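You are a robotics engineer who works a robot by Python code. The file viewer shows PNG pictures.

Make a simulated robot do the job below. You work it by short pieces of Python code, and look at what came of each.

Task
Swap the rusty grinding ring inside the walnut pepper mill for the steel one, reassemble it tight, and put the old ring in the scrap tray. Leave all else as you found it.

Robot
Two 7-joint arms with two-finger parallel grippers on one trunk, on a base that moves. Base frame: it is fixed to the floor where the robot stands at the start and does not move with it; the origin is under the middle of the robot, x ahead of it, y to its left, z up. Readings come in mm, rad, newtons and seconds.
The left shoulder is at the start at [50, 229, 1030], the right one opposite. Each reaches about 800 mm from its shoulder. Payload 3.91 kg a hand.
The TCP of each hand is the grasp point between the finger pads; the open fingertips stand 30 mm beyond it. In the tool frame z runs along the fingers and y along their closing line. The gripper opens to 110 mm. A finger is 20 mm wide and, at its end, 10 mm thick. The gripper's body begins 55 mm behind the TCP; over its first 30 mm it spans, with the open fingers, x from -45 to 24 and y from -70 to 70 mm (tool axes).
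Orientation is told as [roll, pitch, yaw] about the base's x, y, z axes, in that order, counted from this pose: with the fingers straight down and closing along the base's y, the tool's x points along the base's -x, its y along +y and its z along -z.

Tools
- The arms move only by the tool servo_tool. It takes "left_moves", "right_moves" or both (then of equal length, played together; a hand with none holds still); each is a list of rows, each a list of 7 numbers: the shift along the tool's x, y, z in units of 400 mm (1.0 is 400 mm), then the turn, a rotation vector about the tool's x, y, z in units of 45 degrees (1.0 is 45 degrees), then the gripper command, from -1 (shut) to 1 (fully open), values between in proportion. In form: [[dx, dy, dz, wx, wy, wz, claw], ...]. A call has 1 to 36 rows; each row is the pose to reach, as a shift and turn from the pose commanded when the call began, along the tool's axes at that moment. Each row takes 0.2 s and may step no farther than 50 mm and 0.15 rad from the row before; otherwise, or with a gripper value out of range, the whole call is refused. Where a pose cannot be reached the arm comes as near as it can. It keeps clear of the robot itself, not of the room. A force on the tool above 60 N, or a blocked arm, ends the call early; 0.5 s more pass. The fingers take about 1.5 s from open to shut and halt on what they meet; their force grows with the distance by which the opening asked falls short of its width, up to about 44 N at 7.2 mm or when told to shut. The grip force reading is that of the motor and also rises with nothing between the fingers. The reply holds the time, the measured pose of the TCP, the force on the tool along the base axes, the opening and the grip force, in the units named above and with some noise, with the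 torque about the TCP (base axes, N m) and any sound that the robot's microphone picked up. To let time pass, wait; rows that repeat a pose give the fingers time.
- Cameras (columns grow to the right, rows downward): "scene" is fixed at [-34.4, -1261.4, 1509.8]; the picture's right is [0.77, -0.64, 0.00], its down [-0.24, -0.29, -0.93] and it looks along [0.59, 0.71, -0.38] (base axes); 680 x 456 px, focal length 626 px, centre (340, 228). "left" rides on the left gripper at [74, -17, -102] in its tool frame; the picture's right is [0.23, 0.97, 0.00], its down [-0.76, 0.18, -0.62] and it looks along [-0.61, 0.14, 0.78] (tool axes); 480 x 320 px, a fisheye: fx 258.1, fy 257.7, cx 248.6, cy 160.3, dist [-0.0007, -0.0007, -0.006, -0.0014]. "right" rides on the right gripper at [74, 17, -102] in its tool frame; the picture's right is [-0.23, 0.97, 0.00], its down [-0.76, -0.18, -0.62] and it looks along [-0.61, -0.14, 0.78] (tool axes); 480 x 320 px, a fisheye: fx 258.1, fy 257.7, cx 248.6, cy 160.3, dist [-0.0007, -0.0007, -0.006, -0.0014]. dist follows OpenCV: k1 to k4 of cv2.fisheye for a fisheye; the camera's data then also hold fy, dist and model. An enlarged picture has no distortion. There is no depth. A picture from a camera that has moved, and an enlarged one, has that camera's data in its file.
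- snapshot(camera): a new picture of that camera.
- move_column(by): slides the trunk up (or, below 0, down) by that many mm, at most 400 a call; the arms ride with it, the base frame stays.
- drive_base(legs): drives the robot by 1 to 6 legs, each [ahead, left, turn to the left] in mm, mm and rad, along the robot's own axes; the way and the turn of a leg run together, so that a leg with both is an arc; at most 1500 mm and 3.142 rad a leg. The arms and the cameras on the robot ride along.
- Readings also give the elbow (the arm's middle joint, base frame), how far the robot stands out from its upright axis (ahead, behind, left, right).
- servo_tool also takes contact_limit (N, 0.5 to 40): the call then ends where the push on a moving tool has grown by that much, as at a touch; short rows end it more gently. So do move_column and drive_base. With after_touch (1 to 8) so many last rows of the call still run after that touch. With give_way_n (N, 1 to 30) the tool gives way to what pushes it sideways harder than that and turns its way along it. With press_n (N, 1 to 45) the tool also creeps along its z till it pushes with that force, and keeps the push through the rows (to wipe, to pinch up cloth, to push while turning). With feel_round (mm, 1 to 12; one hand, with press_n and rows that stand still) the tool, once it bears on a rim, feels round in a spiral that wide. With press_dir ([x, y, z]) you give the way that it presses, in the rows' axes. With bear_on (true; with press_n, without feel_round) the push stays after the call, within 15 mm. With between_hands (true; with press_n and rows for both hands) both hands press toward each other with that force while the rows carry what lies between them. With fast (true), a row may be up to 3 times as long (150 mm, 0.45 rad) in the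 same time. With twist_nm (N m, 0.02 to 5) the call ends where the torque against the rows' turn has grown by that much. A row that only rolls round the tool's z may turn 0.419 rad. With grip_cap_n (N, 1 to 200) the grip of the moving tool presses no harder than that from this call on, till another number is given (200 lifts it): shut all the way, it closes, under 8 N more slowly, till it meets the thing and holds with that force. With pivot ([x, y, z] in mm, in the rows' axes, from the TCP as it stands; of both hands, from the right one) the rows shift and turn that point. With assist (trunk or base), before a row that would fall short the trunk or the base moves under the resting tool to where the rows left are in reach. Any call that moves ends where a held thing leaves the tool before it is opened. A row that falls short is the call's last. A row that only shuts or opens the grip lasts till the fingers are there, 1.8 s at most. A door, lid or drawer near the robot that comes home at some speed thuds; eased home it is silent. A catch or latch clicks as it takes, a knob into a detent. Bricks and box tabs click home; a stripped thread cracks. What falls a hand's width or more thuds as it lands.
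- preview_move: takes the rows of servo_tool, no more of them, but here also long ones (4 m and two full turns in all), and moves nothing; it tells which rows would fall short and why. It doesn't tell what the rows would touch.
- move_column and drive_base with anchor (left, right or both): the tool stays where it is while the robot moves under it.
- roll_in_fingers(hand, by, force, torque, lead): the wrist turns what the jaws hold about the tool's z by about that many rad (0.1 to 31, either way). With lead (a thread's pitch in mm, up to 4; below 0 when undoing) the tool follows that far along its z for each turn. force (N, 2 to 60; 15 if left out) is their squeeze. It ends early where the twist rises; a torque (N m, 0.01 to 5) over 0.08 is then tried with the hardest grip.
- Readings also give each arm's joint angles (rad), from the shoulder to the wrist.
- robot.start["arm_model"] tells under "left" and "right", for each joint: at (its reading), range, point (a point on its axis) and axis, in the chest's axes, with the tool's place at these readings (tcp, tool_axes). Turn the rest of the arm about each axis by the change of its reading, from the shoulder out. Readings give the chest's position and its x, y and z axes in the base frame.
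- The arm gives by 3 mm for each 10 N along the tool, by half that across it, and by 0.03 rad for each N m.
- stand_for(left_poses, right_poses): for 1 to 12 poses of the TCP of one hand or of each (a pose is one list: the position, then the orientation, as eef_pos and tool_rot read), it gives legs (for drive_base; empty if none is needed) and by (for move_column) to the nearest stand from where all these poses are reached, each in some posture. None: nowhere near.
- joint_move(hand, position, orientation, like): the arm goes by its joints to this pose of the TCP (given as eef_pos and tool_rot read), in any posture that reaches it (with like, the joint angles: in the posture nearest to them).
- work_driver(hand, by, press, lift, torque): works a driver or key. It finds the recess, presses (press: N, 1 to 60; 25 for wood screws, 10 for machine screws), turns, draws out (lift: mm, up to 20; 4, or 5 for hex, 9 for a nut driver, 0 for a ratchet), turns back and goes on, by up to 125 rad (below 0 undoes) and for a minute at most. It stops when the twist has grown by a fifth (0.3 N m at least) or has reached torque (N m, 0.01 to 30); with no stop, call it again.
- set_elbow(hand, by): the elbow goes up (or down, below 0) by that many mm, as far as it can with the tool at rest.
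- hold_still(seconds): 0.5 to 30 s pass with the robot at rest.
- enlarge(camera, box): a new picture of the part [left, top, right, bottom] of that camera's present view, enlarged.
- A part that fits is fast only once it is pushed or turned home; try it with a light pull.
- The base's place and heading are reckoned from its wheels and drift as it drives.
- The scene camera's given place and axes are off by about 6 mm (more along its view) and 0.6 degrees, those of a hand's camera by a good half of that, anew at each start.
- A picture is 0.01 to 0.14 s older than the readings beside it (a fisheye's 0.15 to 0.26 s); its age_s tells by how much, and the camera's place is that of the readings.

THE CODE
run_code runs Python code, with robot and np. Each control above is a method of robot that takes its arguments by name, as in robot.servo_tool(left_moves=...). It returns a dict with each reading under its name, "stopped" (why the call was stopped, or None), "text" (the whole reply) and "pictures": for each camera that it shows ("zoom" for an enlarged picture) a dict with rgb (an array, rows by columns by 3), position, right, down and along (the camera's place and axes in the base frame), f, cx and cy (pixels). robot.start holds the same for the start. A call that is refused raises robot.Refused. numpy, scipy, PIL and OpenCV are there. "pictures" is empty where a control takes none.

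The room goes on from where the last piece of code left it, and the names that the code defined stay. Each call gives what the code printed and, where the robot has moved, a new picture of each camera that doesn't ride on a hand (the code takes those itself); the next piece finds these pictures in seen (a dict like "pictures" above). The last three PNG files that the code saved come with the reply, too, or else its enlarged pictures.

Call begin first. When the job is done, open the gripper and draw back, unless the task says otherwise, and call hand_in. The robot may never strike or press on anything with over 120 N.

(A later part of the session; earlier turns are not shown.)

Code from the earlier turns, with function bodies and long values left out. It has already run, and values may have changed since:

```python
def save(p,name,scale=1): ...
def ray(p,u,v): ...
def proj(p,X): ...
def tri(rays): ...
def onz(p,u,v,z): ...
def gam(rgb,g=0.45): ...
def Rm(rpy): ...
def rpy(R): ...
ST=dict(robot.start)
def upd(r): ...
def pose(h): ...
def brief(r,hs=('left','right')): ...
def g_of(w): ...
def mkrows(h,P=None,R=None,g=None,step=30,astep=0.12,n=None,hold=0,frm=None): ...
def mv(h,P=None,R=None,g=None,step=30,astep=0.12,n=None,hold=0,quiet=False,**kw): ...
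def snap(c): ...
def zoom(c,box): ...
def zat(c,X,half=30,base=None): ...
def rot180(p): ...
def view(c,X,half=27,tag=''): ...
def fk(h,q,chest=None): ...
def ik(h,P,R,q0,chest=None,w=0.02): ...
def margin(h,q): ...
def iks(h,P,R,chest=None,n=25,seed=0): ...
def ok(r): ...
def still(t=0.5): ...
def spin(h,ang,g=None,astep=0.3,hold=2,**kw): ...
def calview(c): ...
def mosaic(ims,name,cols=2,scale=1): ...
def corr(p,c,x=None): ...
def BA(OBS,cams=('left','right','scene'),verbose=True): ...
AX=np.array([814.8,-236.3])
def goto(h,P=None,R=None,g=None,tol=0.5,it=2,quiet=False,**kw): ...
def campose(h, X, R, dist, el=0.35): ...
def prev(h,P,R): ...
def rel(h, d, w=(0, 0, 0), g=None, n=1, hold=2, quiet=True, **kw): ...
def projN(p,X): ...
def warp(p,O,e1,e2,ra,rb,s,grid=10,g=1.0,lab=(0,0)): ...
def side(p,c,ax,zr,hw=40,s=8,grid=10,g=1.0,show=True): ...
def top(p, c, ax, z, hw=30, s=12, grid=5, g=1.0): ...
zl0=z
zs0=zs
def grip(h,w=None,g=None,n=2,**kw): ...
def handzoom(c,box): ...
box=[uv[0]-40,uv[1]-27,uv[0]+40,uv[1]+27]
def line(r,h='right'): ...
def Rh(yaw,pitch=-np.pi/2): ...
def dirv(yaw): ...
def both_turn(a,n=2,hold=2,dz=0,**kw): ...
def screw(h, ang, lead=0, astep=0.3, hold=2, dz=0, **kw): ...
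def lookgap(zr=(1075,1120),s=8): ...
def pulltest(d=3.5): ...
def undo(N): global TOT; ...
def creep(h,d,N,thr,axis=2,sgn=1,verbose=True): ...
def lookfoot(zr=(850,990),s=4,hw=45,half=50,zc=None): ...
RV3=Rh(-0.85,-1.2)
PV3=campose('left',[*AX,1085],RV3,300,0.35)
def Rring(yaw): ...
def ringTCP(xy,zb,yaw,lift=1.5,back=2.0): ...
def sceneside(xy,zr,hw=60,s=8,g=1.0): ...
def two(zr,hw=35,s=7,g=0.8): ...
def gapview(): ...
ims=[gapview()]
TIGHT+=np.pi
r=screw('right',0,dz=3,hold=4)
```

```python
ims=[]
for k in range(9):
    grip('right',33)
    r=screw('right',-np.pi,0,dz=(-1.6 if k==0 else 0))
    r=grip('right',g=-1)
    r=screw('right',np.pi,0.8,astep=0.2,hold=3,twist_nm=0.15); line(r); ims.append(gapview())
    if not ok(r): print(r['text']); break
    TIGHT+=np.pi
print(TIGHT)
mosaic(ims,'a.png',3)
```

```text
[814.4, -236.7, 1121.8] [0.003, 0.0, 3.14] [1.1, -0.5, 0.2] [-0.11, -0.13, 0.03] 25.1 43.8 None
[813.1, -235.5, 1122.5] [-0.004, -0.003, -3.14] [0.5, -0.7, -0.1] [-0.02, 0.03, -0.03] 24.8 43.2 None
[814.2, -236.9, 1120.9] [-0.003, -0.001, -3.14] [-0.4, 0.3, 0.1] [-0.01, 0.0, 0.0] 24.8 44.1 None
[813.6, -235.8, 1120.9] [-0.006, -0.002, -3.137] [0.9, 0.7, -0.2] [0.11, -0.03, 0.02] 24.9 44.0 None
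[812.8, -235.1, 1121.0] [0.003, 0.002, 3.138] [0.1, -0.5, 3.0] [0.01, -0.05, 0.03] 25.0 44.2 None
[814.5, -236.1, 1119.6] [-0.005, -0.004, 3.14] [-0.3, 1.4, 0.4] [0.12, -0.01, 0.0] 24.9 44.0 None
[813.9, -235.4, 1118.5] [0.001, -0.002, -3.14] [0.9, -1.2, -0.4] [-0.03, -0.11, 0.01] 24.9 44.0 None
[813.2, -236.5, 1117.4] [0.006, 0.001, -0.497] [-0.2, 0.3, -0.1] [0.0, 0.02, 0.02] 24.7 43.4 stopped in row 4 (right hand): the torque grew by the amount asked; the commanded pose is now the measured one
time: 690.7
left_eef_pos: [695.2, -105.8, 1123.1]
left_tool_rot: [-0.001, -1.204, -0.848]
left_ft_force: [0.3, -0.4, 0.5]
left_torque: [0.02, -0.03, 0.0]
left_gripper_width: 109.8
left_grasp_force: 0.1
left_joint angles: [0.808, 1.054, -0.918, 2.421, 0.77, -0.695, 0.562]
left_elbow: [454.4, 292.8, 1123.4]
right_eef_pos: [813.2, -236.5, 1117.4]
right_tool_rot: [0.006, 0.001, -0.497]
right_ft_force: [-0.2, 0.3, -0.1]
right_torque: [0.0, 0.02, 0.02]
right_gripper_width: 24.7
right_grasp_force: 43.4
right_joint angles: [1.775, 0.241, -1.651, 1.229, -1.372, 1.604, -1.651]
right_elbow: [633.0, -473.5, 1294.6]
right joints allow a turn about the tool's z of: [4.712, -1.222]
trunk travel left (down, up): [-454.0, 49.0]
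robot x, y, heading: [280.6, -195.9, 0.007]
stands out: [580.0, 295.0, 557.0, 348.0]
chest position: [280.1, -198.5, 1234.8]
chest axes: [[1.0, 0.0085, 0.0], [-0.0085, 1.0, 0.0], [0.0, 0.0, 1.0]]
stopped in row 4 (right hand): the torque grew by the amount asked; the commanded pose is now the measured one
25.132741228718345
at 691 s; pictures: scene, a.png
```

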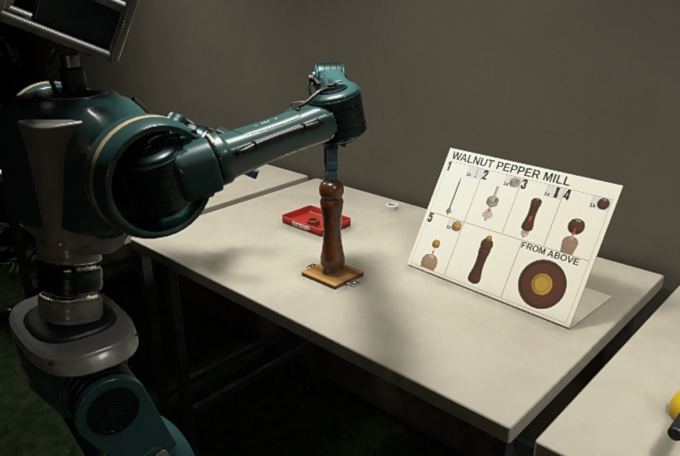

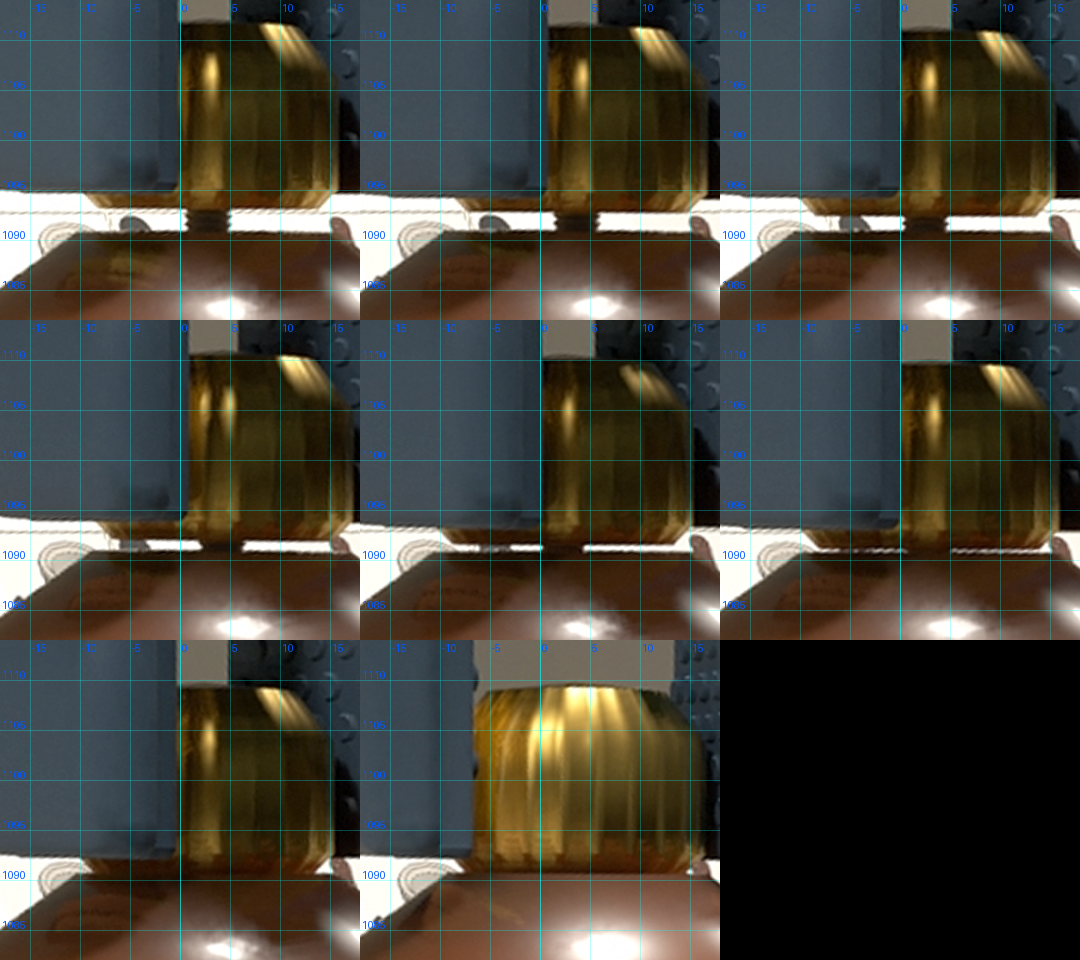

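```python
strips=[]
for i in range(12):
    r=spin('right',0.06,astep=0.06,hold=3); line(r)
    strips.append(zoom('right',box)['rgb'][45:145,100:380])
    if not ok(r): break
mosaic(strips,'a.png',1,0.9)
```

```text
[813.3, -236.2, 1117.4] [0.003, 0.003, -0.56] [1.0, 0.2, -0.4] [-0.03, 0.0, 0.13] 24.7 44.1 None
[813.5, -236.0, 1117.4] [0.005, 0.002, -0.62] [0.9, 0.7, -1.0] [-0.02, 0.01, 0.1] 24.7 44.0 None
[813.3, -236.1, 1117.4] [0.004, 0.002, -0.677] [1.1, 0.2, -0.2] [0.06, 0.01, 0.19] 24.7 44.0 None
[813.2, -236.2, 1117.4] [0.004, 0.002, -0.733] [0.4, 0.7, 0.7] [0.02, -0.02, 0.18] 24.7 44.0 None
[812.8, -236.5, 1117.4] [0.007, 0.002, -0.794] [0.9, 2.2, 0.9] [0.03, -0.09, 0.17] 24.7 43.3 None
[813.0, -236.2, 1117.4] [0.005, 0.003, -0.851] [1.2, 0.4, 0.0] [-0.03, 0.0, 0.17] 24.7 44.2 None
[812.2, -237.1, 1119.2] [0.008, 0.004, -0.909] [0.4, 1.5, 1.2] [0.08, -0.04, 0.16] 24.7 43.9 None
[812.1, -237.5, 1118.8] [0.008, 0.007, -0.974] [0.6, 1.3, 0.9] [0.03, 0.12, 0.12] 24.7 43.9 None
[811.9, -237.6, 1118.8] [0.007, 0.005, -1.035] [0.6, 2.3, 0.2] [0.04, -0.04, 0.14] 24.7 44.2 None
[812.1, -237.4, 1118.8] [0.005, 0.006, -1.092] [0.6, 0.3, 1.1] [0.09, -0.03, 0.15] 24.7 44.1 None
[811.6, -237.7, 1118.8] [0.009, 0.006, -1.15] [1.3, 1.3, 0.3] [0.05, -0.05, 0.2] 24.7 44.2 None
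[811.8, -237.7, 1118.8] [0.005, 0.006, -1.212] [0.2, 0.6, 0.0] [0.01, -0.04, 0.2] 24.7 43.4 None
at 701 s; pictures: scene, a.png
```

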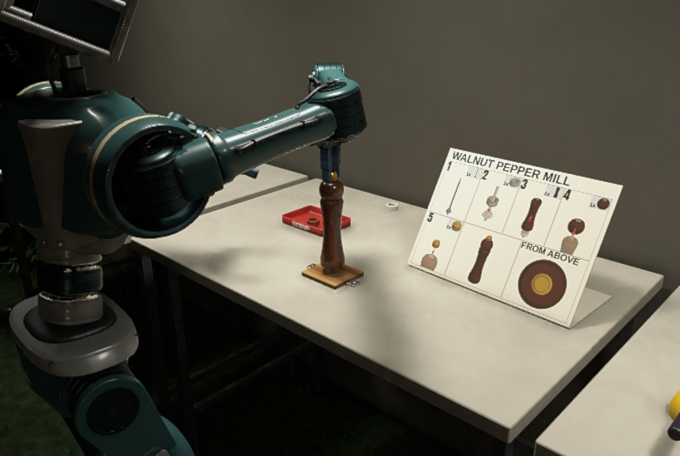

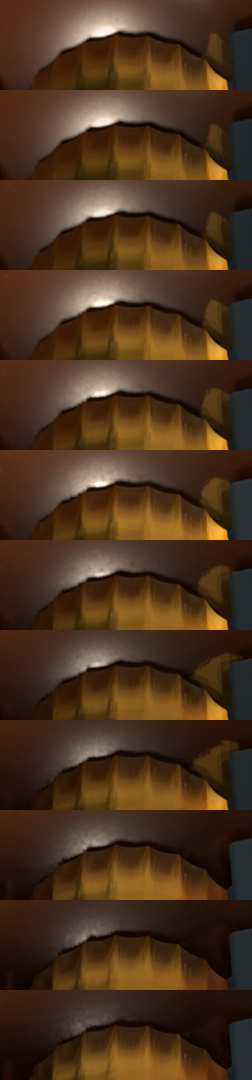

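```python
rel('right',[1.5,0.8,0])
strips=[]
for i in range(12):
    r=spin('right',0.06,astep=0.06,hold=3); line(r)
    strips.append(zoom('right',box)['rgb'][45:145,100:380])
    if not ok(r): break
    extra=[l for l in r['text'].split('\n') if any(w in l for w in('sound','crack','click','microphone','heard'))]
    if extra: print(extra); break
mosaic(strips,'a.png',1,0.9)
```

```text
[813.3, -237.4, 1118.8] [0.0, 0.006, -1.271] [-1.0, 1.1, 0.3] [0.01, 0.04, 0.16] 24.7 43.5 None
[813.1, -237.2, 1118.8] [-0.002, 0.004, -1.335] [-0.9, 1.1, -0.2] [0.02, -0.04, 0.18] 24.7 44.5 None
[813.5, -237.4, 1118.8] [-0.001, 0.004, -1.391] [-1.1, 1.4, 0.4] [0.02, 0.02, 0.15] 24.7 43.7 None
[813.3, -237.3, 1118.8] [-0.001, 0.005, -1.455] [-0.4, 1.3, -0.2] [-0.03, -0.01, 0.22] 24.7 43.5 None
[813.4, -237.2, 1118.7] [-0.001, 0.005, -1.515] [-0.9, 0.8, 0.3] [0.01, 0.05, 0.18] 24.7 44.2 None
[813.6, -237.7, 1118.6] [0.0, 0.006, -1.569] [-0.6, 1.8, 0.3] [0.08, -0.03, 0.18] 24.7 44.1 None
[813.6, -237.5, 1118.6] [0.001, 0.007, -1.632] [1.0, 1.3, 0.0] [-0.01, 0.05, 0.24] 24.7 44.3 None
[815.2, -235.0, 1119.9] [-0.004, 0.006, -1.691] [-2.1, 1.5, -2.5] [0.02, 0.1, 0.22] 24.7 43.5 None
[815.7, -235.1, 1120.0] [-0.007, 0.005, -1.753] [-1.1, -0.5, -2.1] [-0.01, -0.02, 0.24] 24.7 44.0 None
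[815.2, -235.0, 1120.0] [-0.003, 0.005, -1.811] [-0.6, 0.9, -0.1] [-0.02, 0.0, 0.22] 24.7 44.0 None
[813.6, -235.8, 1120.4] [-0.002, 0.007, -1.871] [-2.1, 0.9, 0.2] [0.04, -0.01, 0.29] 24.7 44.1 None
[813.7, -235.8, 1120.4] [-0.002, 0.007, -1.929] [-0.8, 1.5, 0.4] [-0.01, -0.02, 0.27] 24.6 44.1 None
at 714 s; pictures: scene, a.png
```

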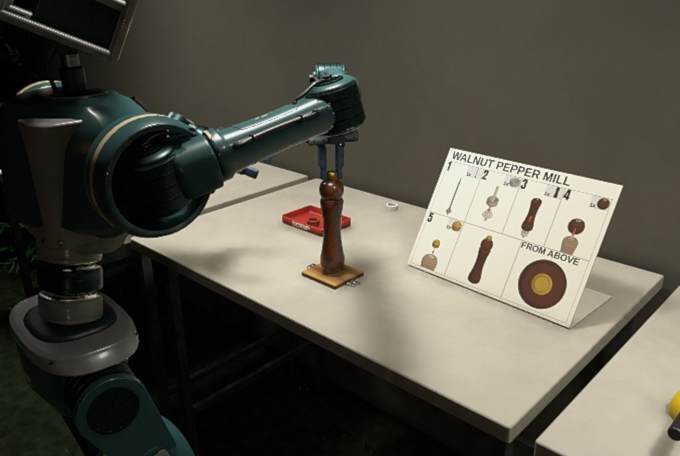

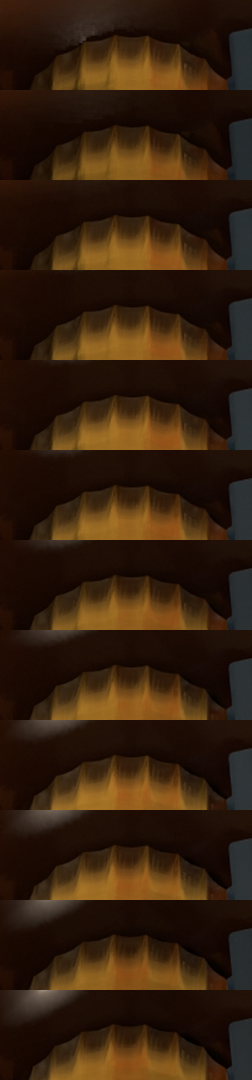

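```python
strips=[]
for i in range(7):
    r=spin('right',0.055,astep=0.06,hold=3); line(r)
    strips.append(zoom('right',box)['rgb'][35:135,100:380])
    if not ok(r): break
    extra=[l for l in r['text'].split('\n') if any(w in l for w in('sound','crack','click','microphone','heard'))]
    if extra: print(extra); break
mosaic(strips,'a.png',1,1.2)
```

```text
[813.6, -235.5, 1120.3] [-0.001, 0.006, -1.982] [-1.0, 0.0, 0.0] [0.0, -0.04, 0.25] 24.6 43.8 None
[813.5, -235.3, 1120.3] [-0.002, 0.007, -2.04] [-1.4, 1.2, -0.1] [0.03, -0.02, 0.28] 24.6 44.1 None
[814.0, -235.6, 1120.3] [-0.003, 0.007, -2.094] [-2.5, 2.2, 0.2] [0.03, 0.05, 0.23] 24.6 43.8 None
[813.8, -235.4, 1120.3] [-0.002, 0.006, -2.152] [-1.0, 0.5, -0.2] [-0.06, -0.08, 0.26] 24.6 44.3 None
[813.6, -235.3, 1120.3] [-0.001, 0.004, -2.205] [-1.4, 0.9, 0.5] [0.01, -0.02, 0.28] 24.6 44.1 None
[813.6, -235.3, 1120.3] [-0.003, 0.005, -2.258] [-0.3, 0.0, 0.0] [0.01, 0.0, 0.27] 24.6 44.1 None
[814.9, -234.8, 1118.9] [-0.001, 0.006, -2.317] [-1.0, 0.3, 0.7] [0.0, 0.01, 0.3] 24.6 44.2 None
at 720 s; pictures: scene, a.png
```

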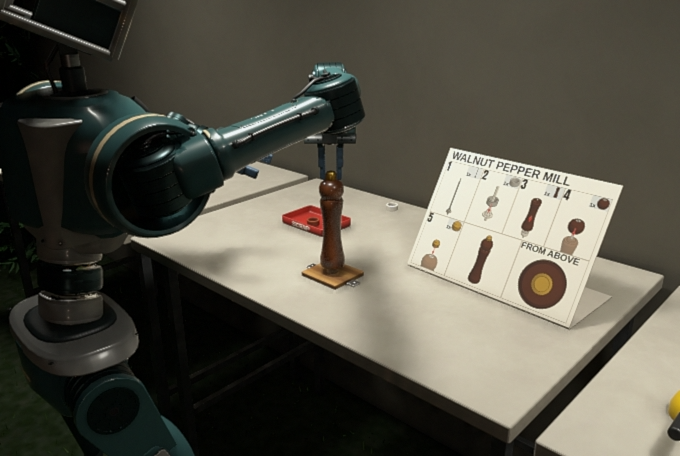

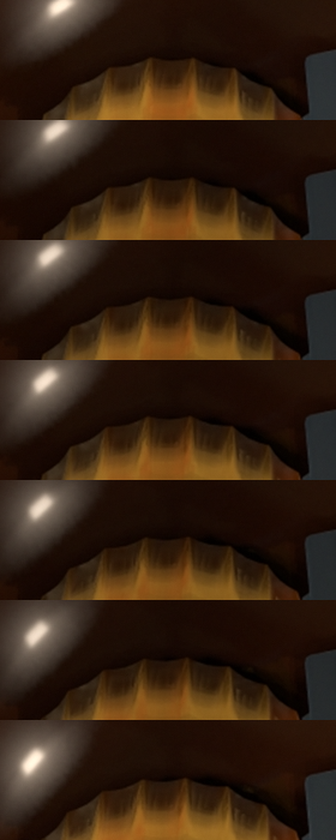

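```python
zA=zat('left',[*AX,1060],36)
strips=[]
for i in range(9):
    r=spin('right',0.07,astep=0.07,hold=3); line(r)
    strips.append(zoom('right',box)['rgb'][35:135,100:380])
    if not ok(r): break
    extra=[l for l in r['text'].split('\n') if any(w in l for w in('sound','crack','click','microphone','heard'))]
    if extra: print(extra); break
mosaic(strips,'a.png',1,1.1)
zB=zat('left',[*AX,1060],36)
mosaic([side(z,'left',AX,(1010,1120),35,7,5,0.7,show=False) for z in (zA,zB)],'b.png')
```

```text
[814.6, -235.2, 1118.9] [0.0, 0.004, -2.389] [1.8, 1.0, -0.3] [0.04, -0.04, 0.28] 24.6 43.7 None
[814.6, -235.2, 1119.0] [-0.002, 0.005, -2.459] [-1.0, -0.2, -0.1] [-0.02, 0.02, 0.21] 24.6 43.8 None
[814.6, -235.1, 1119.0] [-0.003, 0.004, -2.527] [-1.1, 0.4, 0.3] [-0.02, -0.06, 0.28] 24.7 44.5 None
[814.7, -235.1, 1119.1] [-0.004, 0.005, -2.596] [-0.4, 0.9, 0.3] [0.04, -0.01, 0.29] 24.7 44.2 None
[814.8, -235.0, 1119.1] [-0.002, 0.005, -2.668] [-0.3, -0.4, -0.2] [-0.04, -0.04, 0.32] 24.7 44.1 None
[814.7, -235.0, 1119.1] [0.002, 0.004, -2.736] [1.3, -0.7, -0.7] [-0.03, -0.02, 0.28] 24.7 43.9 None
[814.8, -235.1, 1119.1] [0.001, 0.001, -2.803] [0.9, 0.7, -1.2] [-0.02, -0.04, 0.31] 24.7 43.8 None
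[814.8, -235.1, 1119.1] [-0.001, 0.003, -2.871] [0.1, 0.4, 0.0] [-0.01, -0.05, 0.29] 24.7 44.2 None
[814.5, -235.3, 1119.1] [-0.001, 0.003, -2.942] [-0.2, 0.8, 0.3] [0.02, 0.03, 0.31] 24.6 44.0 None
at 728 s; pictures: scene, a.png, b.png
```

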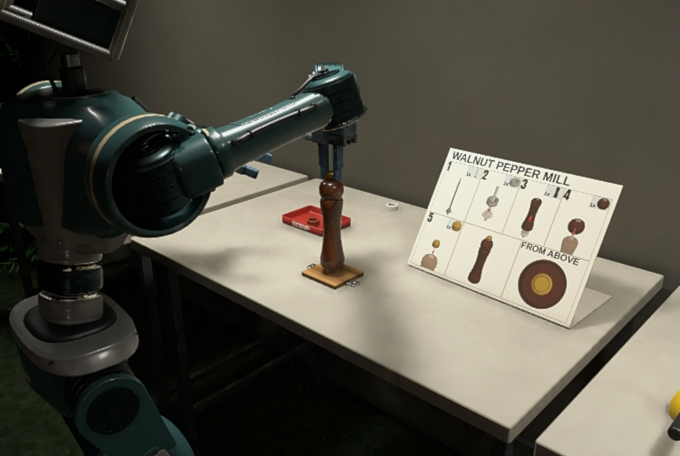

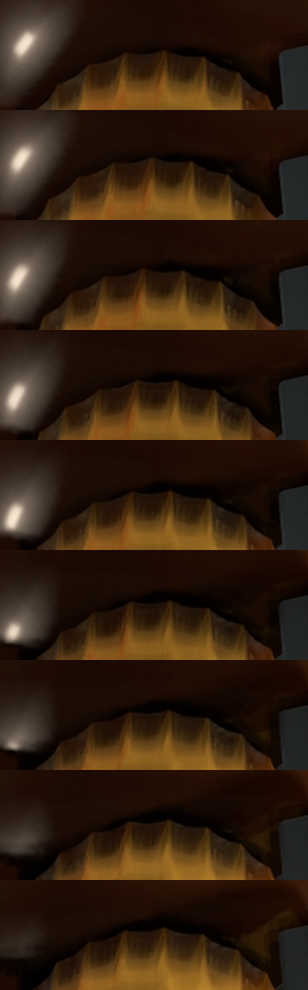

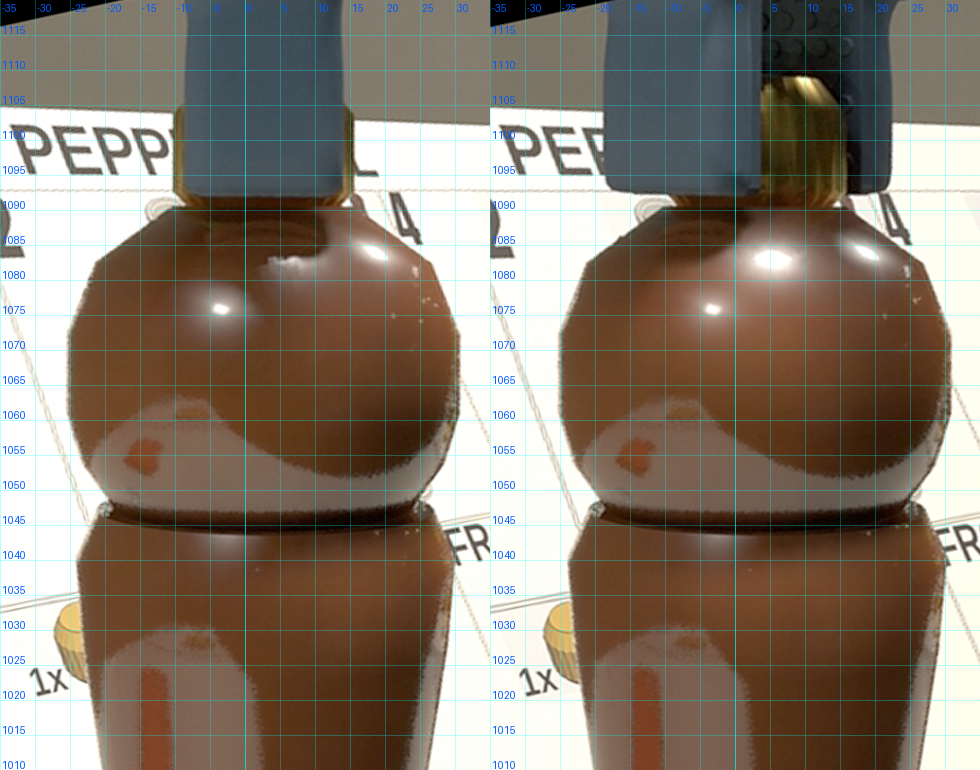

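```python
r=spin('right',-0.1,astep=0.1); line(r)
r=grip('right',36); line(r)
r=rel('right',[0,0,45],n=4); line(r)
YL=-0.15; PS=YL-np.pi/2
r=spin('right',ST['right_tool_rot'][2]-PS); line(r)
P=np.r_[AX,1101]-110*dirv(-0.6); prev('left',P,Rh(-0.6))
r=goto('left',P,Rh(-0.6),g=g_of(46),it=0); assert ok(r); print(ST['left_joint angles'],ST['left_elbow'])
r=goto('left',np.r_[AX,1101]-60*dirv(-0.6),Rh(-0.6),it=1,step=15); assert ok(r)
r=mv('left',np.r_[AX,1100.5],Rh(-0.6),step=5,hold=2,contact_limit=4); assert ok(r)
r=goto('left',np.r_[AX,1100.5],Rh(YL),it=1,astep=0.07); assert ok(r); print(ST['left_joint angles'],ST['left_elbow'])
r=goto('right',[*AX,1155],Rm([0,0,PS]),it=1); still()
z=zat('right',[*AX,1105],45); save(top(z,'right',AX,1107,40,9,5),'a.png'); save(sceneside(AX,(1050,1150),60,7),'b.png')
```

```text
[813.4, -236.0, 1119.0] [-0.002, 0.003, -2.857] [-1.2, -0.1, -0.5] [0.04, -0.01, 0.01] 24.6 44.3 None
[813.4, -236.0, 1119.0] [-0.002, 0.003, -2.857] [0.1, -0.1, 0.0] [0.01, -0.01, 0.04] 35.8 0.0 None
[813.6, -235.7, 1165.0] [-0.002, 0.003, -2.857] [0.3, 0.4, -0.2] [0.0, 0.01, -0.02] 35.8 0.1 None
[813.9, -236.2, 1164.9] [-0.002, 0.003, -1.712] [0.1, -0.7, 1.0] [-0.03, 0.01, 0.02] 35.8 0.0 None
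every row is in reach
t 734.2 stopped: None
  left pos [724.6, -173.8, 1102.8] rot [-2.007, -1.568, 1.402] F [-0.1, 0.2, 0.3] T [0.0, -0.02, -0.05] w 46.0 gf 0.0
  > left joints allow a turn about the tool's z of: [5.411, -1.92]
[0.36, 0.527, -0.827, 2.278, -0.209, -0.675, 0.791] [436.6, 176.2, 981.6]
t 736.3 stopped: None
  left pos [763.7, -200.2, 1100.0] rot [1.116, -1.564, -1.715] F [-0.5, 0.3, 0.4] T [-0.01, 0.03, 0.01] w 46.0 gf 0.0
  > left joints allow a turn about the tool's z of: [5.585, -1.745]
t 739.6 stopped: None
  left pos [814.2, -239.2, 1100.7] rot [-0.719, -1.568, 0.117] F [0.8, 0.9, 0.4] T [0.04, 0.01, 0.0] w 46.0 gf 0.2
  > left joints allow a turn about the tool's z of: [5.585, -1.396]
t 742.2 stopped: None
  left pos [814.7, -235.2, 1102.0] rot [-2.535, -1.571, 2.389] F [-0.1, -0.1, -0.7] T [-0.03, 0.01, -0.01] w 46.0 gf 0.0
  > left joints allow a turn about the tool's z of: [5.585, -0.175]
[0.431, -0.049, -0.822, 1.82, -0.773, -0.948, 0.859] [468.9, 2.9, 955.9]
t 743.7 stopped: None
  right pos [813.5, -235.2, 1153.8] rot [-0.003, 0.004, -1.715] F [0.0, -0.3, 0.3] T [-0.02, 0.01, 0.0] w 35.8 gf 0.0
  > right joints allow a turn about the tool's z of: [3.84, -2.443]
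at 744 s; pictures: scene, a.png, b.png
```

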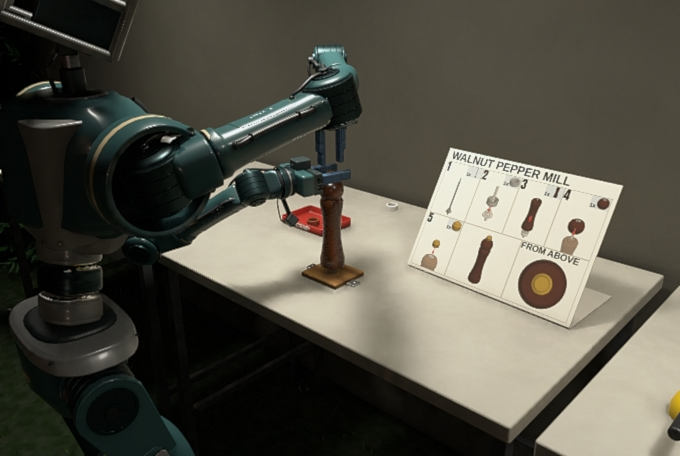

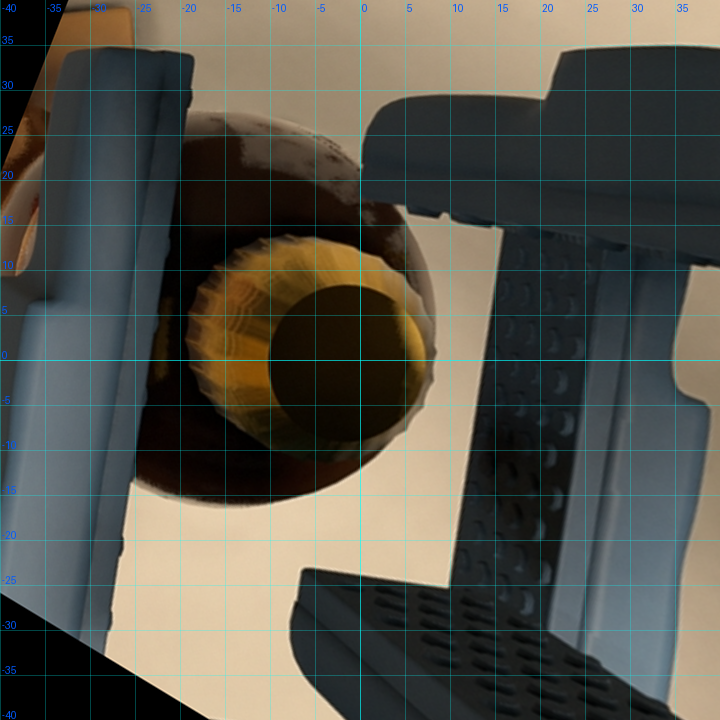

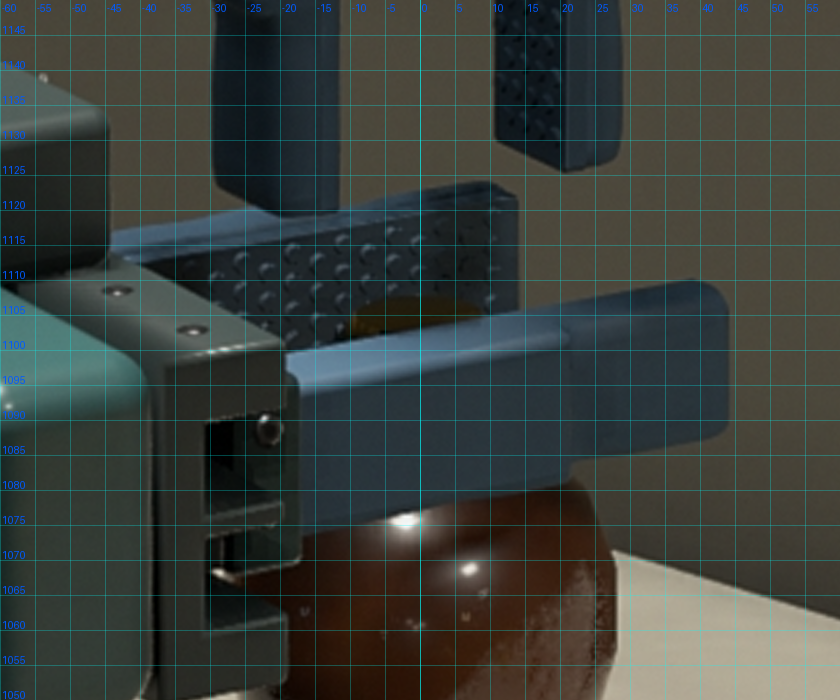

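```python
r=rel('left',[0,0,-1.2]); line(r,'left')
r=mv('right',[*AX,1120.5],Rm([0,0,PS]),step=4,hold=2,contact_limit=3); assert ok(r)
r=grip('right',g=-1,n=3); line(r)
r=grip('left',g=-1,n=3); line(r); line(r,'left')
assert ST['left_gripper_width']<25.6 and ST['right_gripper_width']<25.6
def meanT(n=3):
    T=[]
    for i in range(n):
        r=still(); T.append(r['left_torque'][2]+r['right_torque'][2])
    return float(np.mean(T))
NOISE=('sound','crack','click','microphone','heard')
def tighten(N,lim=0.43):
    for i in range(N):
        r=both_turn(-0.05)
        ex=[l for l in r['text'].split('\n') if any(w in l for w in NOISE)]
        if ex: print(ex); return
        if not ok(r): return
        if r['left_torque'][2]+r['right_torque'][2]>lim-0.03:
            m=meanT(); print('  mean',round(m,3))
            if m>=lim: return True
print(tighten(14))
```

```text
[815.5, -235.3, 1100.0] [-2.852, -1.571, 2.706] [1.4, -0.1, -0.1] [0.02, -0.03, 0.0] 46.0 0.1 None
t 747.3 stopped: None
  right pos [814.6, -238.4, 1121.3] rot [0.005, -0.002, -1.724] F [-0.2, 0.7, 0.0] T [0.01, 0.02, 0.01] w 35.8 gf 0.0
  > right joints allow a turn about the tool's z of: [3.491, -2.443]
[815.1, -238.1, 1121.6] [0.005, 0.0, -1.724] [-0.3, 0.8, 0.2] [0.04, 0.01, 0.02] 24.7 44.3 None
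[814.8, -237.0, 1120.7] [0.004, 0.0, -1.722] [-0.9, 2.6, -0.2] [0.05, 0.0, 0.07] 24.7 43.7 None
[815.3, -235.8, 1100.0] [-2.254, -1.57, 2.109] [-0.5, -2.2, 0.3] [-0.03, -0.03, -0.07] 24.7 43.9 None
Tz L 0.03 R 0.11 sum 0.14 yaw -1.766 FL [0.0, -2.2, 0.6] FR [-0.9, 1.9, 0.5] 24.7 24.7
Tz L 0.15 R 0.13 sum 0.28 yaw -1.817 FL [-1.7, 0.7, 0.6] FR [-0.2, 0.2, -0.5] 24.7 24.7
Tz L 0.16 R 0.09 sum 0.25 yaw -1.867 FL [-0.6, -1.4, -0.2] FR [-1.6, 1.7, -0.6] 24.7 24.7
Tz L 0.18 R 0.14 sum 0.32 yaw -1.919 FL [2.0, -1.8, 0.0] FR [-3.3, 1.3, 0.6] 24.7 24.7
Tz L 0.19 R 0.15 sum 0.34 yaw -1.965 FL [-1.9, 1.1, -0.4] FR [-0.4, -1.0, 0.1] 24.7 24.7
Tz L 0.20 R 0.20 sum 0.40 yaw -2.017 FL [0.3, -0.2, -0.6] FR [-1.8, 1.0, -0.3] 24.7 24.7
Tz L 0.18 R 0.17 sum 0.35 yaw -2.066 FL [1.4, -1.3, 0.0] FR [-2.9, 1.7, 0.2] 24.7 24.7
Tz L 0.13 R 0.19 sum 0.32 yaw -2.117 FL [-0.3, -1.3, 0.1] FR [-2.5, 2.1, 0.1] 24.7 24.7
Tz L 0.23 R 0.20 sum 0.43 yaw -2.166 FL [0.5, -0.4, -0.1] FR [-2.9, 1.2, 0.3] 24.7 24.7
  mean 0.333
Tz L 0.12 R 0.24 sum 0.36 yaw -2.216 FL [-0.8, -0.6, 0.1] FR [-1.6, 0.6, -0.7] 24.7 24.7
Tz L 0.22 R 0.13 sum 0.35 yaw -2.263 FL [2.9, -2.6, 1.8] FR [-4.0, 2.7, -0.5] 24.7 24.7
Tz L 0.23 R 0.13 sum 0.36 yaw -2.315 FL [0.6, 0.1, 2.4] FR [-2.6, 0.4, 0.5] 24.7 24.5
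Tz L 0.13 R 0.23 sum 0.36 yaw -2.363 FL [-0.6, -2.2, 0.4] FR [-1.0, 2.7, 0.2] 24.7 24.5
Tz L 0.19 R 0.20 sum 0.39 yaw -2.415 FL [-2.2, -1.0, -0.1] FR [0.1, 0.5, -0.1] 24.7 24.4
None
at 764 s; pictures: scene
```

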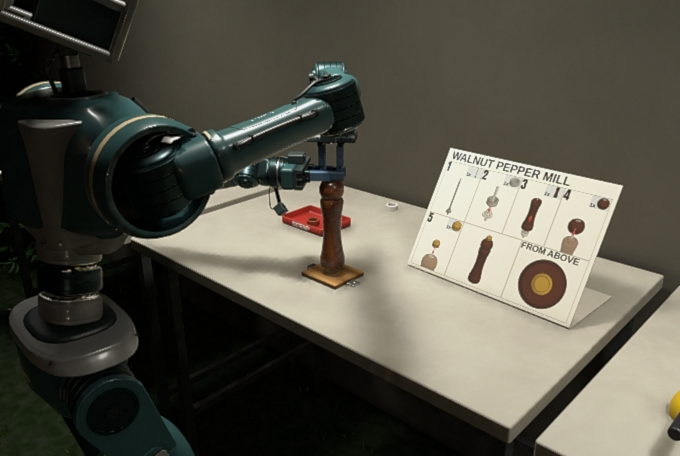

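```python
print('mean now',meanT(4))
r=both_turn(0.11)
r=grip('left',46); r=grip('right',36); line(r); line(r,'left')
r=both_turn(0.58,n=9)
line(r); line(r,'left')
p,_=pose('right'); d=np.r_[AX,1120.5]-p; print(d); rel('right',np.clip(d,-1.5,1.5)*0.7)
p,_=pose('left'); d=np.r_[AX,1100.5]-p; print(d); rel('left',np.clip(d,-1.5,1.5)*0.7)
r=grip('right',g=-1,n=3); line(r)
r=grip('left',g=-1,n=3); line(r); line(r,'left')
assert ST['left_gripper_width']<25.6 and ST['right_gripper_width']<25.6
print(tighten(13,0.415))
print('mean',meanT(4))
```

```text
mean now 0.36000000000000004
Tz L 0.10 R -0.08 sum 0.02 yaw -2.315 FL [1.2, -0.8, -0.2] FR [-1.8, 0.4, 0.2] 24.7 24.4
[814.8, -237.3, 1120.8] [0.006, 0.002, -2.313] [-0.1, 0.4, 0.0] [0.04, -0.01, 0.01] 35.5 0.0 None
[814.8, -237.5, 1101.3] [-2.62, -1.57, 1.887] [0.7, 0.2, -0.6] [0.0, 0.0, 0.01] 45.7 0.0 None
Tz L 0.01 R 0.03 sum 0.04 yaw -1.736 FL [-0.7, 0.1, -1.1] FR [0.9, 0.4, -0.3] 45.7 35.5
[816.8, -236.9, 1120.3] [0.0, 0.002, -1.736] [0.9, 0.4, -0.3] [0.03, 0.0, 0.03] 35.5 0.1 None
[816.1, -236.6, 1101.2] [3.039, -1.57, 3.095] [-0.7, 0.1, -1.1] [0.03, 0.02, 0.01] 45.7 0.3 None
[-2.   0.6  0.2]
[-1.3  0.5 -0.6]
[814.3, -237.0, 1119.2] [0.0, 0.002, -1.736] [-0.2, -0.2, -0.4] [-0.01, 0.02, 0.05] 24.7 44.1 None
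[814.3, -237.0, 1119.2] [0.0, 0.002, -1.736] [-0.3, 0.7, -0.5] [0.0, 0.0, 0.04] 24.7 44.0 None
[814.5, -235.9, 1098.9] [-2.907, -1.57, 2.756] [-0.1, -0.7, -0.4] [-0.01, 0.0, -0.06] 24.5 44.4 None
Tz L 0.22 R -0.07 sum 0.15 yaw -1.78 FL [1.2, 1.7, 0.4] FR [-1.9, -1.4, -0.4] 24.5 24.7
Tz L 0.16 R 0.13 sum 0.29 yaw -1.83 FL [-0.1, -0.1, 0.2] FR [-1.1, -2.1, -0.1] 24.5 24.7
Tz L 0.22 R 0.21 sum 0.43 yaw -1.876 FL [-1.2, -0.3, -4.3] FR [-0.6, 0.0, -0.1] 24.5 24.7
  mean 0.347
Tz L 0.12 R 0.23 sum 0.35 yaw -1.922 FL [0.5, -1.3, -5.7] FR [-2.4, 0.9, 0.5] 24.5 24.7
Tz L 0.21 R 0.14 sum 0.35 yaw -1.971 FL [0.3, -3.2, -3.1] FR [-2.0, 1.0, 0.3] 24.5 24.7
Tz L 0.17 R 0.23 sum 0.40 yaw -2.028 FL [-1.5, -1.4, -4.8] FR [-0.8, 0.3, 0.0] 24.5 24.7
  mean 0.36
Tz L 0.19 R 0.17 sum 0.36 yaw -2.075 FL [-2.1, -0.1, -3.2] FR [0.5, -1.7, 0.0] 24.5 24.7
Tz L 0.26 R 0.12 sum 0.38 yaw -2.124 FL [-0.2, 1.0, -2.8] FR [-3.1, -3.3, 0.1] 24.5 24.7
Tz L 0.20 R 0.25 sum 0.45 yaw -2.176 FL [-1.4, 1.6, -1.6] FR [-0.5, -4.2, 1.2] 24.5 24.7
  mean 0.4
Tz L 0.21 R 0.18 sum 0.39 yaw -2.227 FL [0.2, 0.0, -0.1] FR [-2.2, -2.4, -1.6] 24.5 24.7
  mean 0.413
Tz L 0.26 R 0.19 sum 0.45 yaw -2.273 FL [1.0, -1.7, -1.5] FR [-2.6, -1.1, -0.4] 24.5 24.7
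  mean 0.407
Tz L 0.23 R 0.24 sum 0.47 yaw -2.323 FL [-1.4, 0.5, -1.3] FR [0.1, -2.3, 0.8] 24.5 24.7
  mean 0.417
True
mean 0.35
at 797 s; pictures: scene
```

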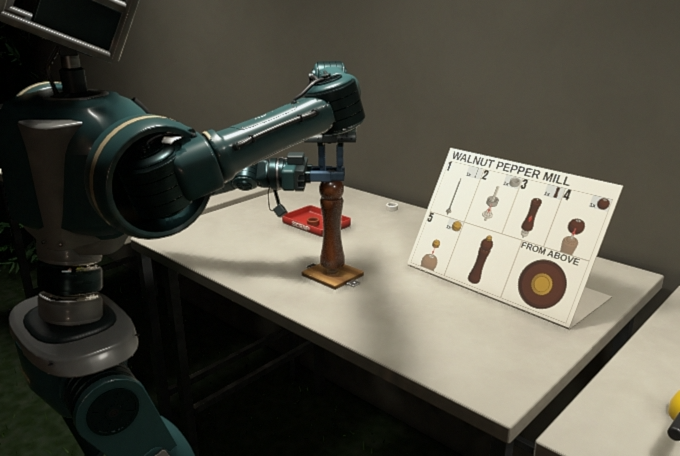

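```python
r=both_turn(0.09)
r=grip('left',50); r=grip('right',38); line(r); line(r,'left')
r=rel('right',[0,0,90],n=8); line(r); assert ok(r)
p,Ra=pose('left'); r=rel('left',-Ra[:,2]*100,n=8); line(r,'left'); assert ok(r)
r=goto('left',PV3,RV3,g=1,it=0); assert ok(r)
r=spin('right',ST['right_tool_rot'][2],g=1); line(r)
still()
rv=zat('right',[*AX,1090],40)
z=zat('left',[*AX,1065],36); a=side(z,'left',AX,(1015,1120),40,7,5,0.8); b=side(zl0,'left',AX,(1015,1120),40,7,5,0.8)
mosaic([b,a],'a.png'); save(rv,'b.png',1.3)
r=goto('right',[720,-450,1260],Rm([0,0,0]),it=0)
```

```text
Tz L 0.05 R 0.07 sum 0.12 yaw -2.238 FL [-0.6, -0.8, -1.6] FR [0.5, 0.7, 0.9] 24.5 24.7
[815.1, -237.2, 1121.6] [-0.002, 0.003, -2.238] [-0.5, 0.0, 0.0] [0.01, 0.0, 0.0] 37.9 0.1 None
[814.6, -236.0, 1101.4] [2.501, -1.568, 3.118] [-0.2, -0.3, -0.6] [0.0, -0.01, -0.01] 49.5 0.0 None
[815.4, -238.3, 1213.3] [-0.002, 0.003, -2.238] [0.2, -0.5, -0.8] [0.0, 0.0, 0.02] 37.9 0.0 None
[736.3, -175.3, 1099.9] [2.45, -1.568, -3.112] [0.2, -0.3, -0.1] [-0.05, 0.01, 0.0] 49.5 0.2 None
t 807.0 stopped: None
  left pos [694.2, -105.2, 1122.1] rot [-0.001, -1.195, -0.848] F [0.3, 0.6, -0.3] T [-0.02, 0.0, 0.03] w 110.1 gf 0.0
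  > left joints allow a turn about the tool's z of: [5.061, -3.316]
[814.4, -237.0, 1212.7] [0.009, -0.005, 0.0] [0.3, -0.1, -0.7] [0.0, 0.03, -0.01] 109.8 0.1 None
left picture right = [-0.7  -0.71  0.  ] cam [ 600.86  -25.1  1091.38]
left picture right = [-0.72 -0.7   0.  ] cam [ 603.3   -19.32 1152.19]
t 811.8 stopped: None
  right pos [722.3, -449.3, 1261.3] rot [0.001, -0.005, -0.005] F [0.1, 0.2, -0.2] T [-0.03, 0.01, 0.03] w 109.8 gf 0.1
  > right joints allow a turn about the tool's z of: [5.585, -0.698]
at 812 s; pictures: scene, a.png, b.png
```

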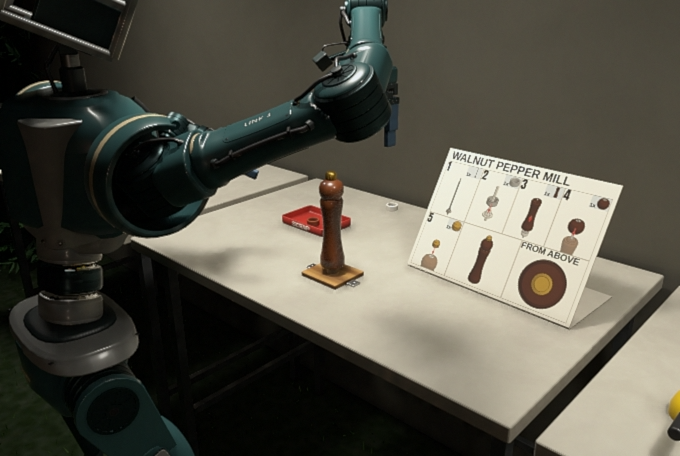

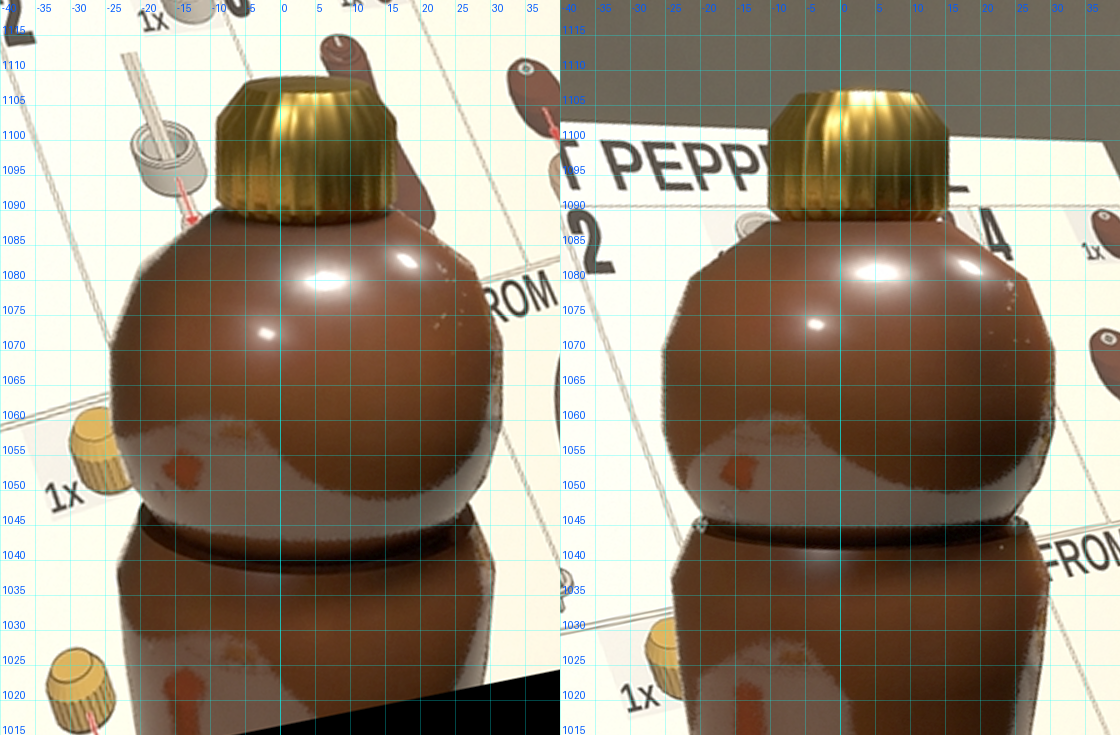

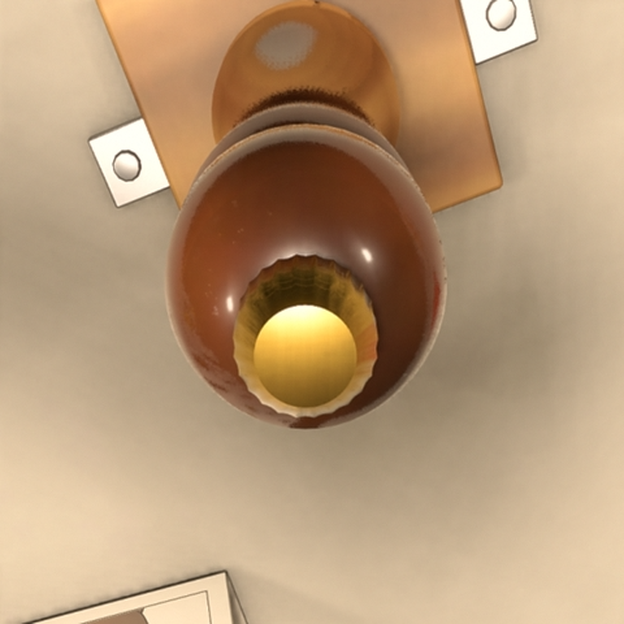

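```python
r=goto('left',[680,20,1200],Rh(-0.5,-1.0),it=0)
still(2)
zs1=zoom('scene',[331-90,165,331+90,285])
mosaic([side(z,'scene',AX,(840,1115),45,3.5,10,show=False) for z in (zs0,zs1)],'a.png')
save(zoom('scene',[270,160,420,300]),'b.png',1.3)
```

```text
t 813.4 stopped: None
  left pos [679.3, 22.8, 1202.0] rot [0.0, -1.004, -0.497] F [0.1, 0.3, -0.1] T [0.0, 0.0, 0.02] w 110.1 gf 0.1
  > left joints allow a turn about the tool's z of: [3.665, -2.269]
at 815 s; pictures: scene, a.png, b.png
```

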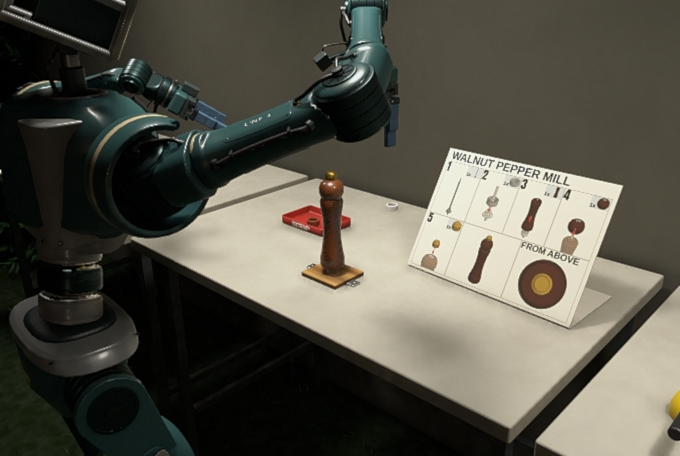

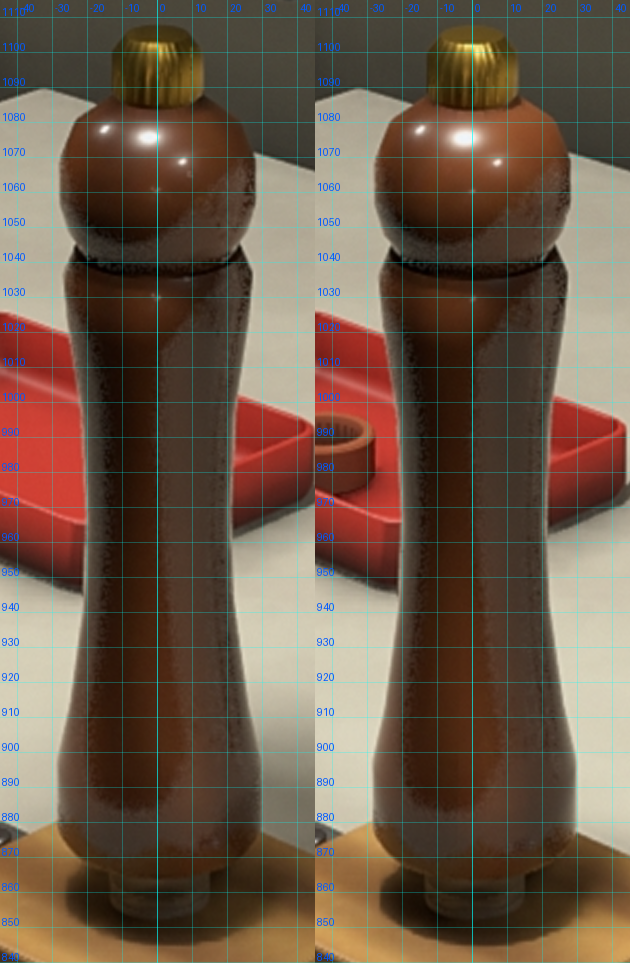

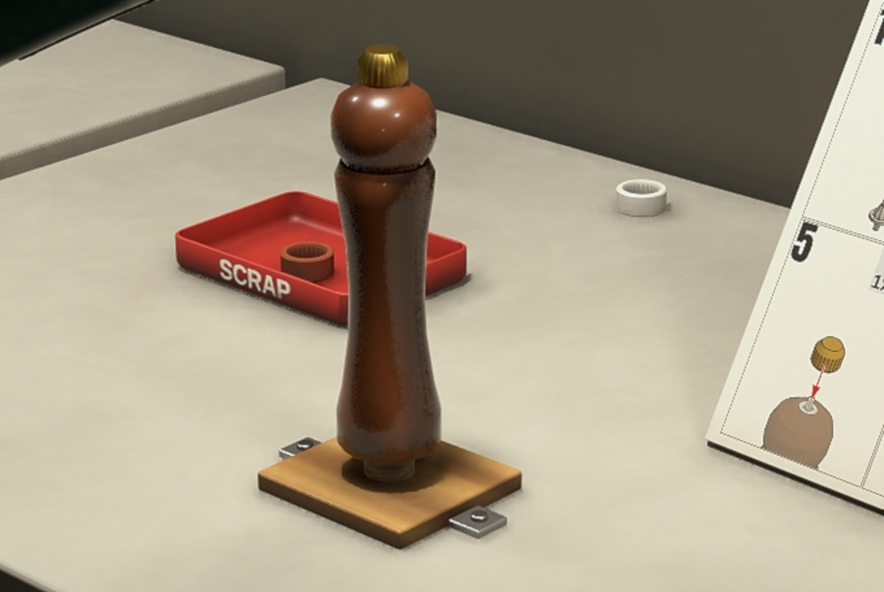

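Request:
hand_in()

```text
Handed in.
```

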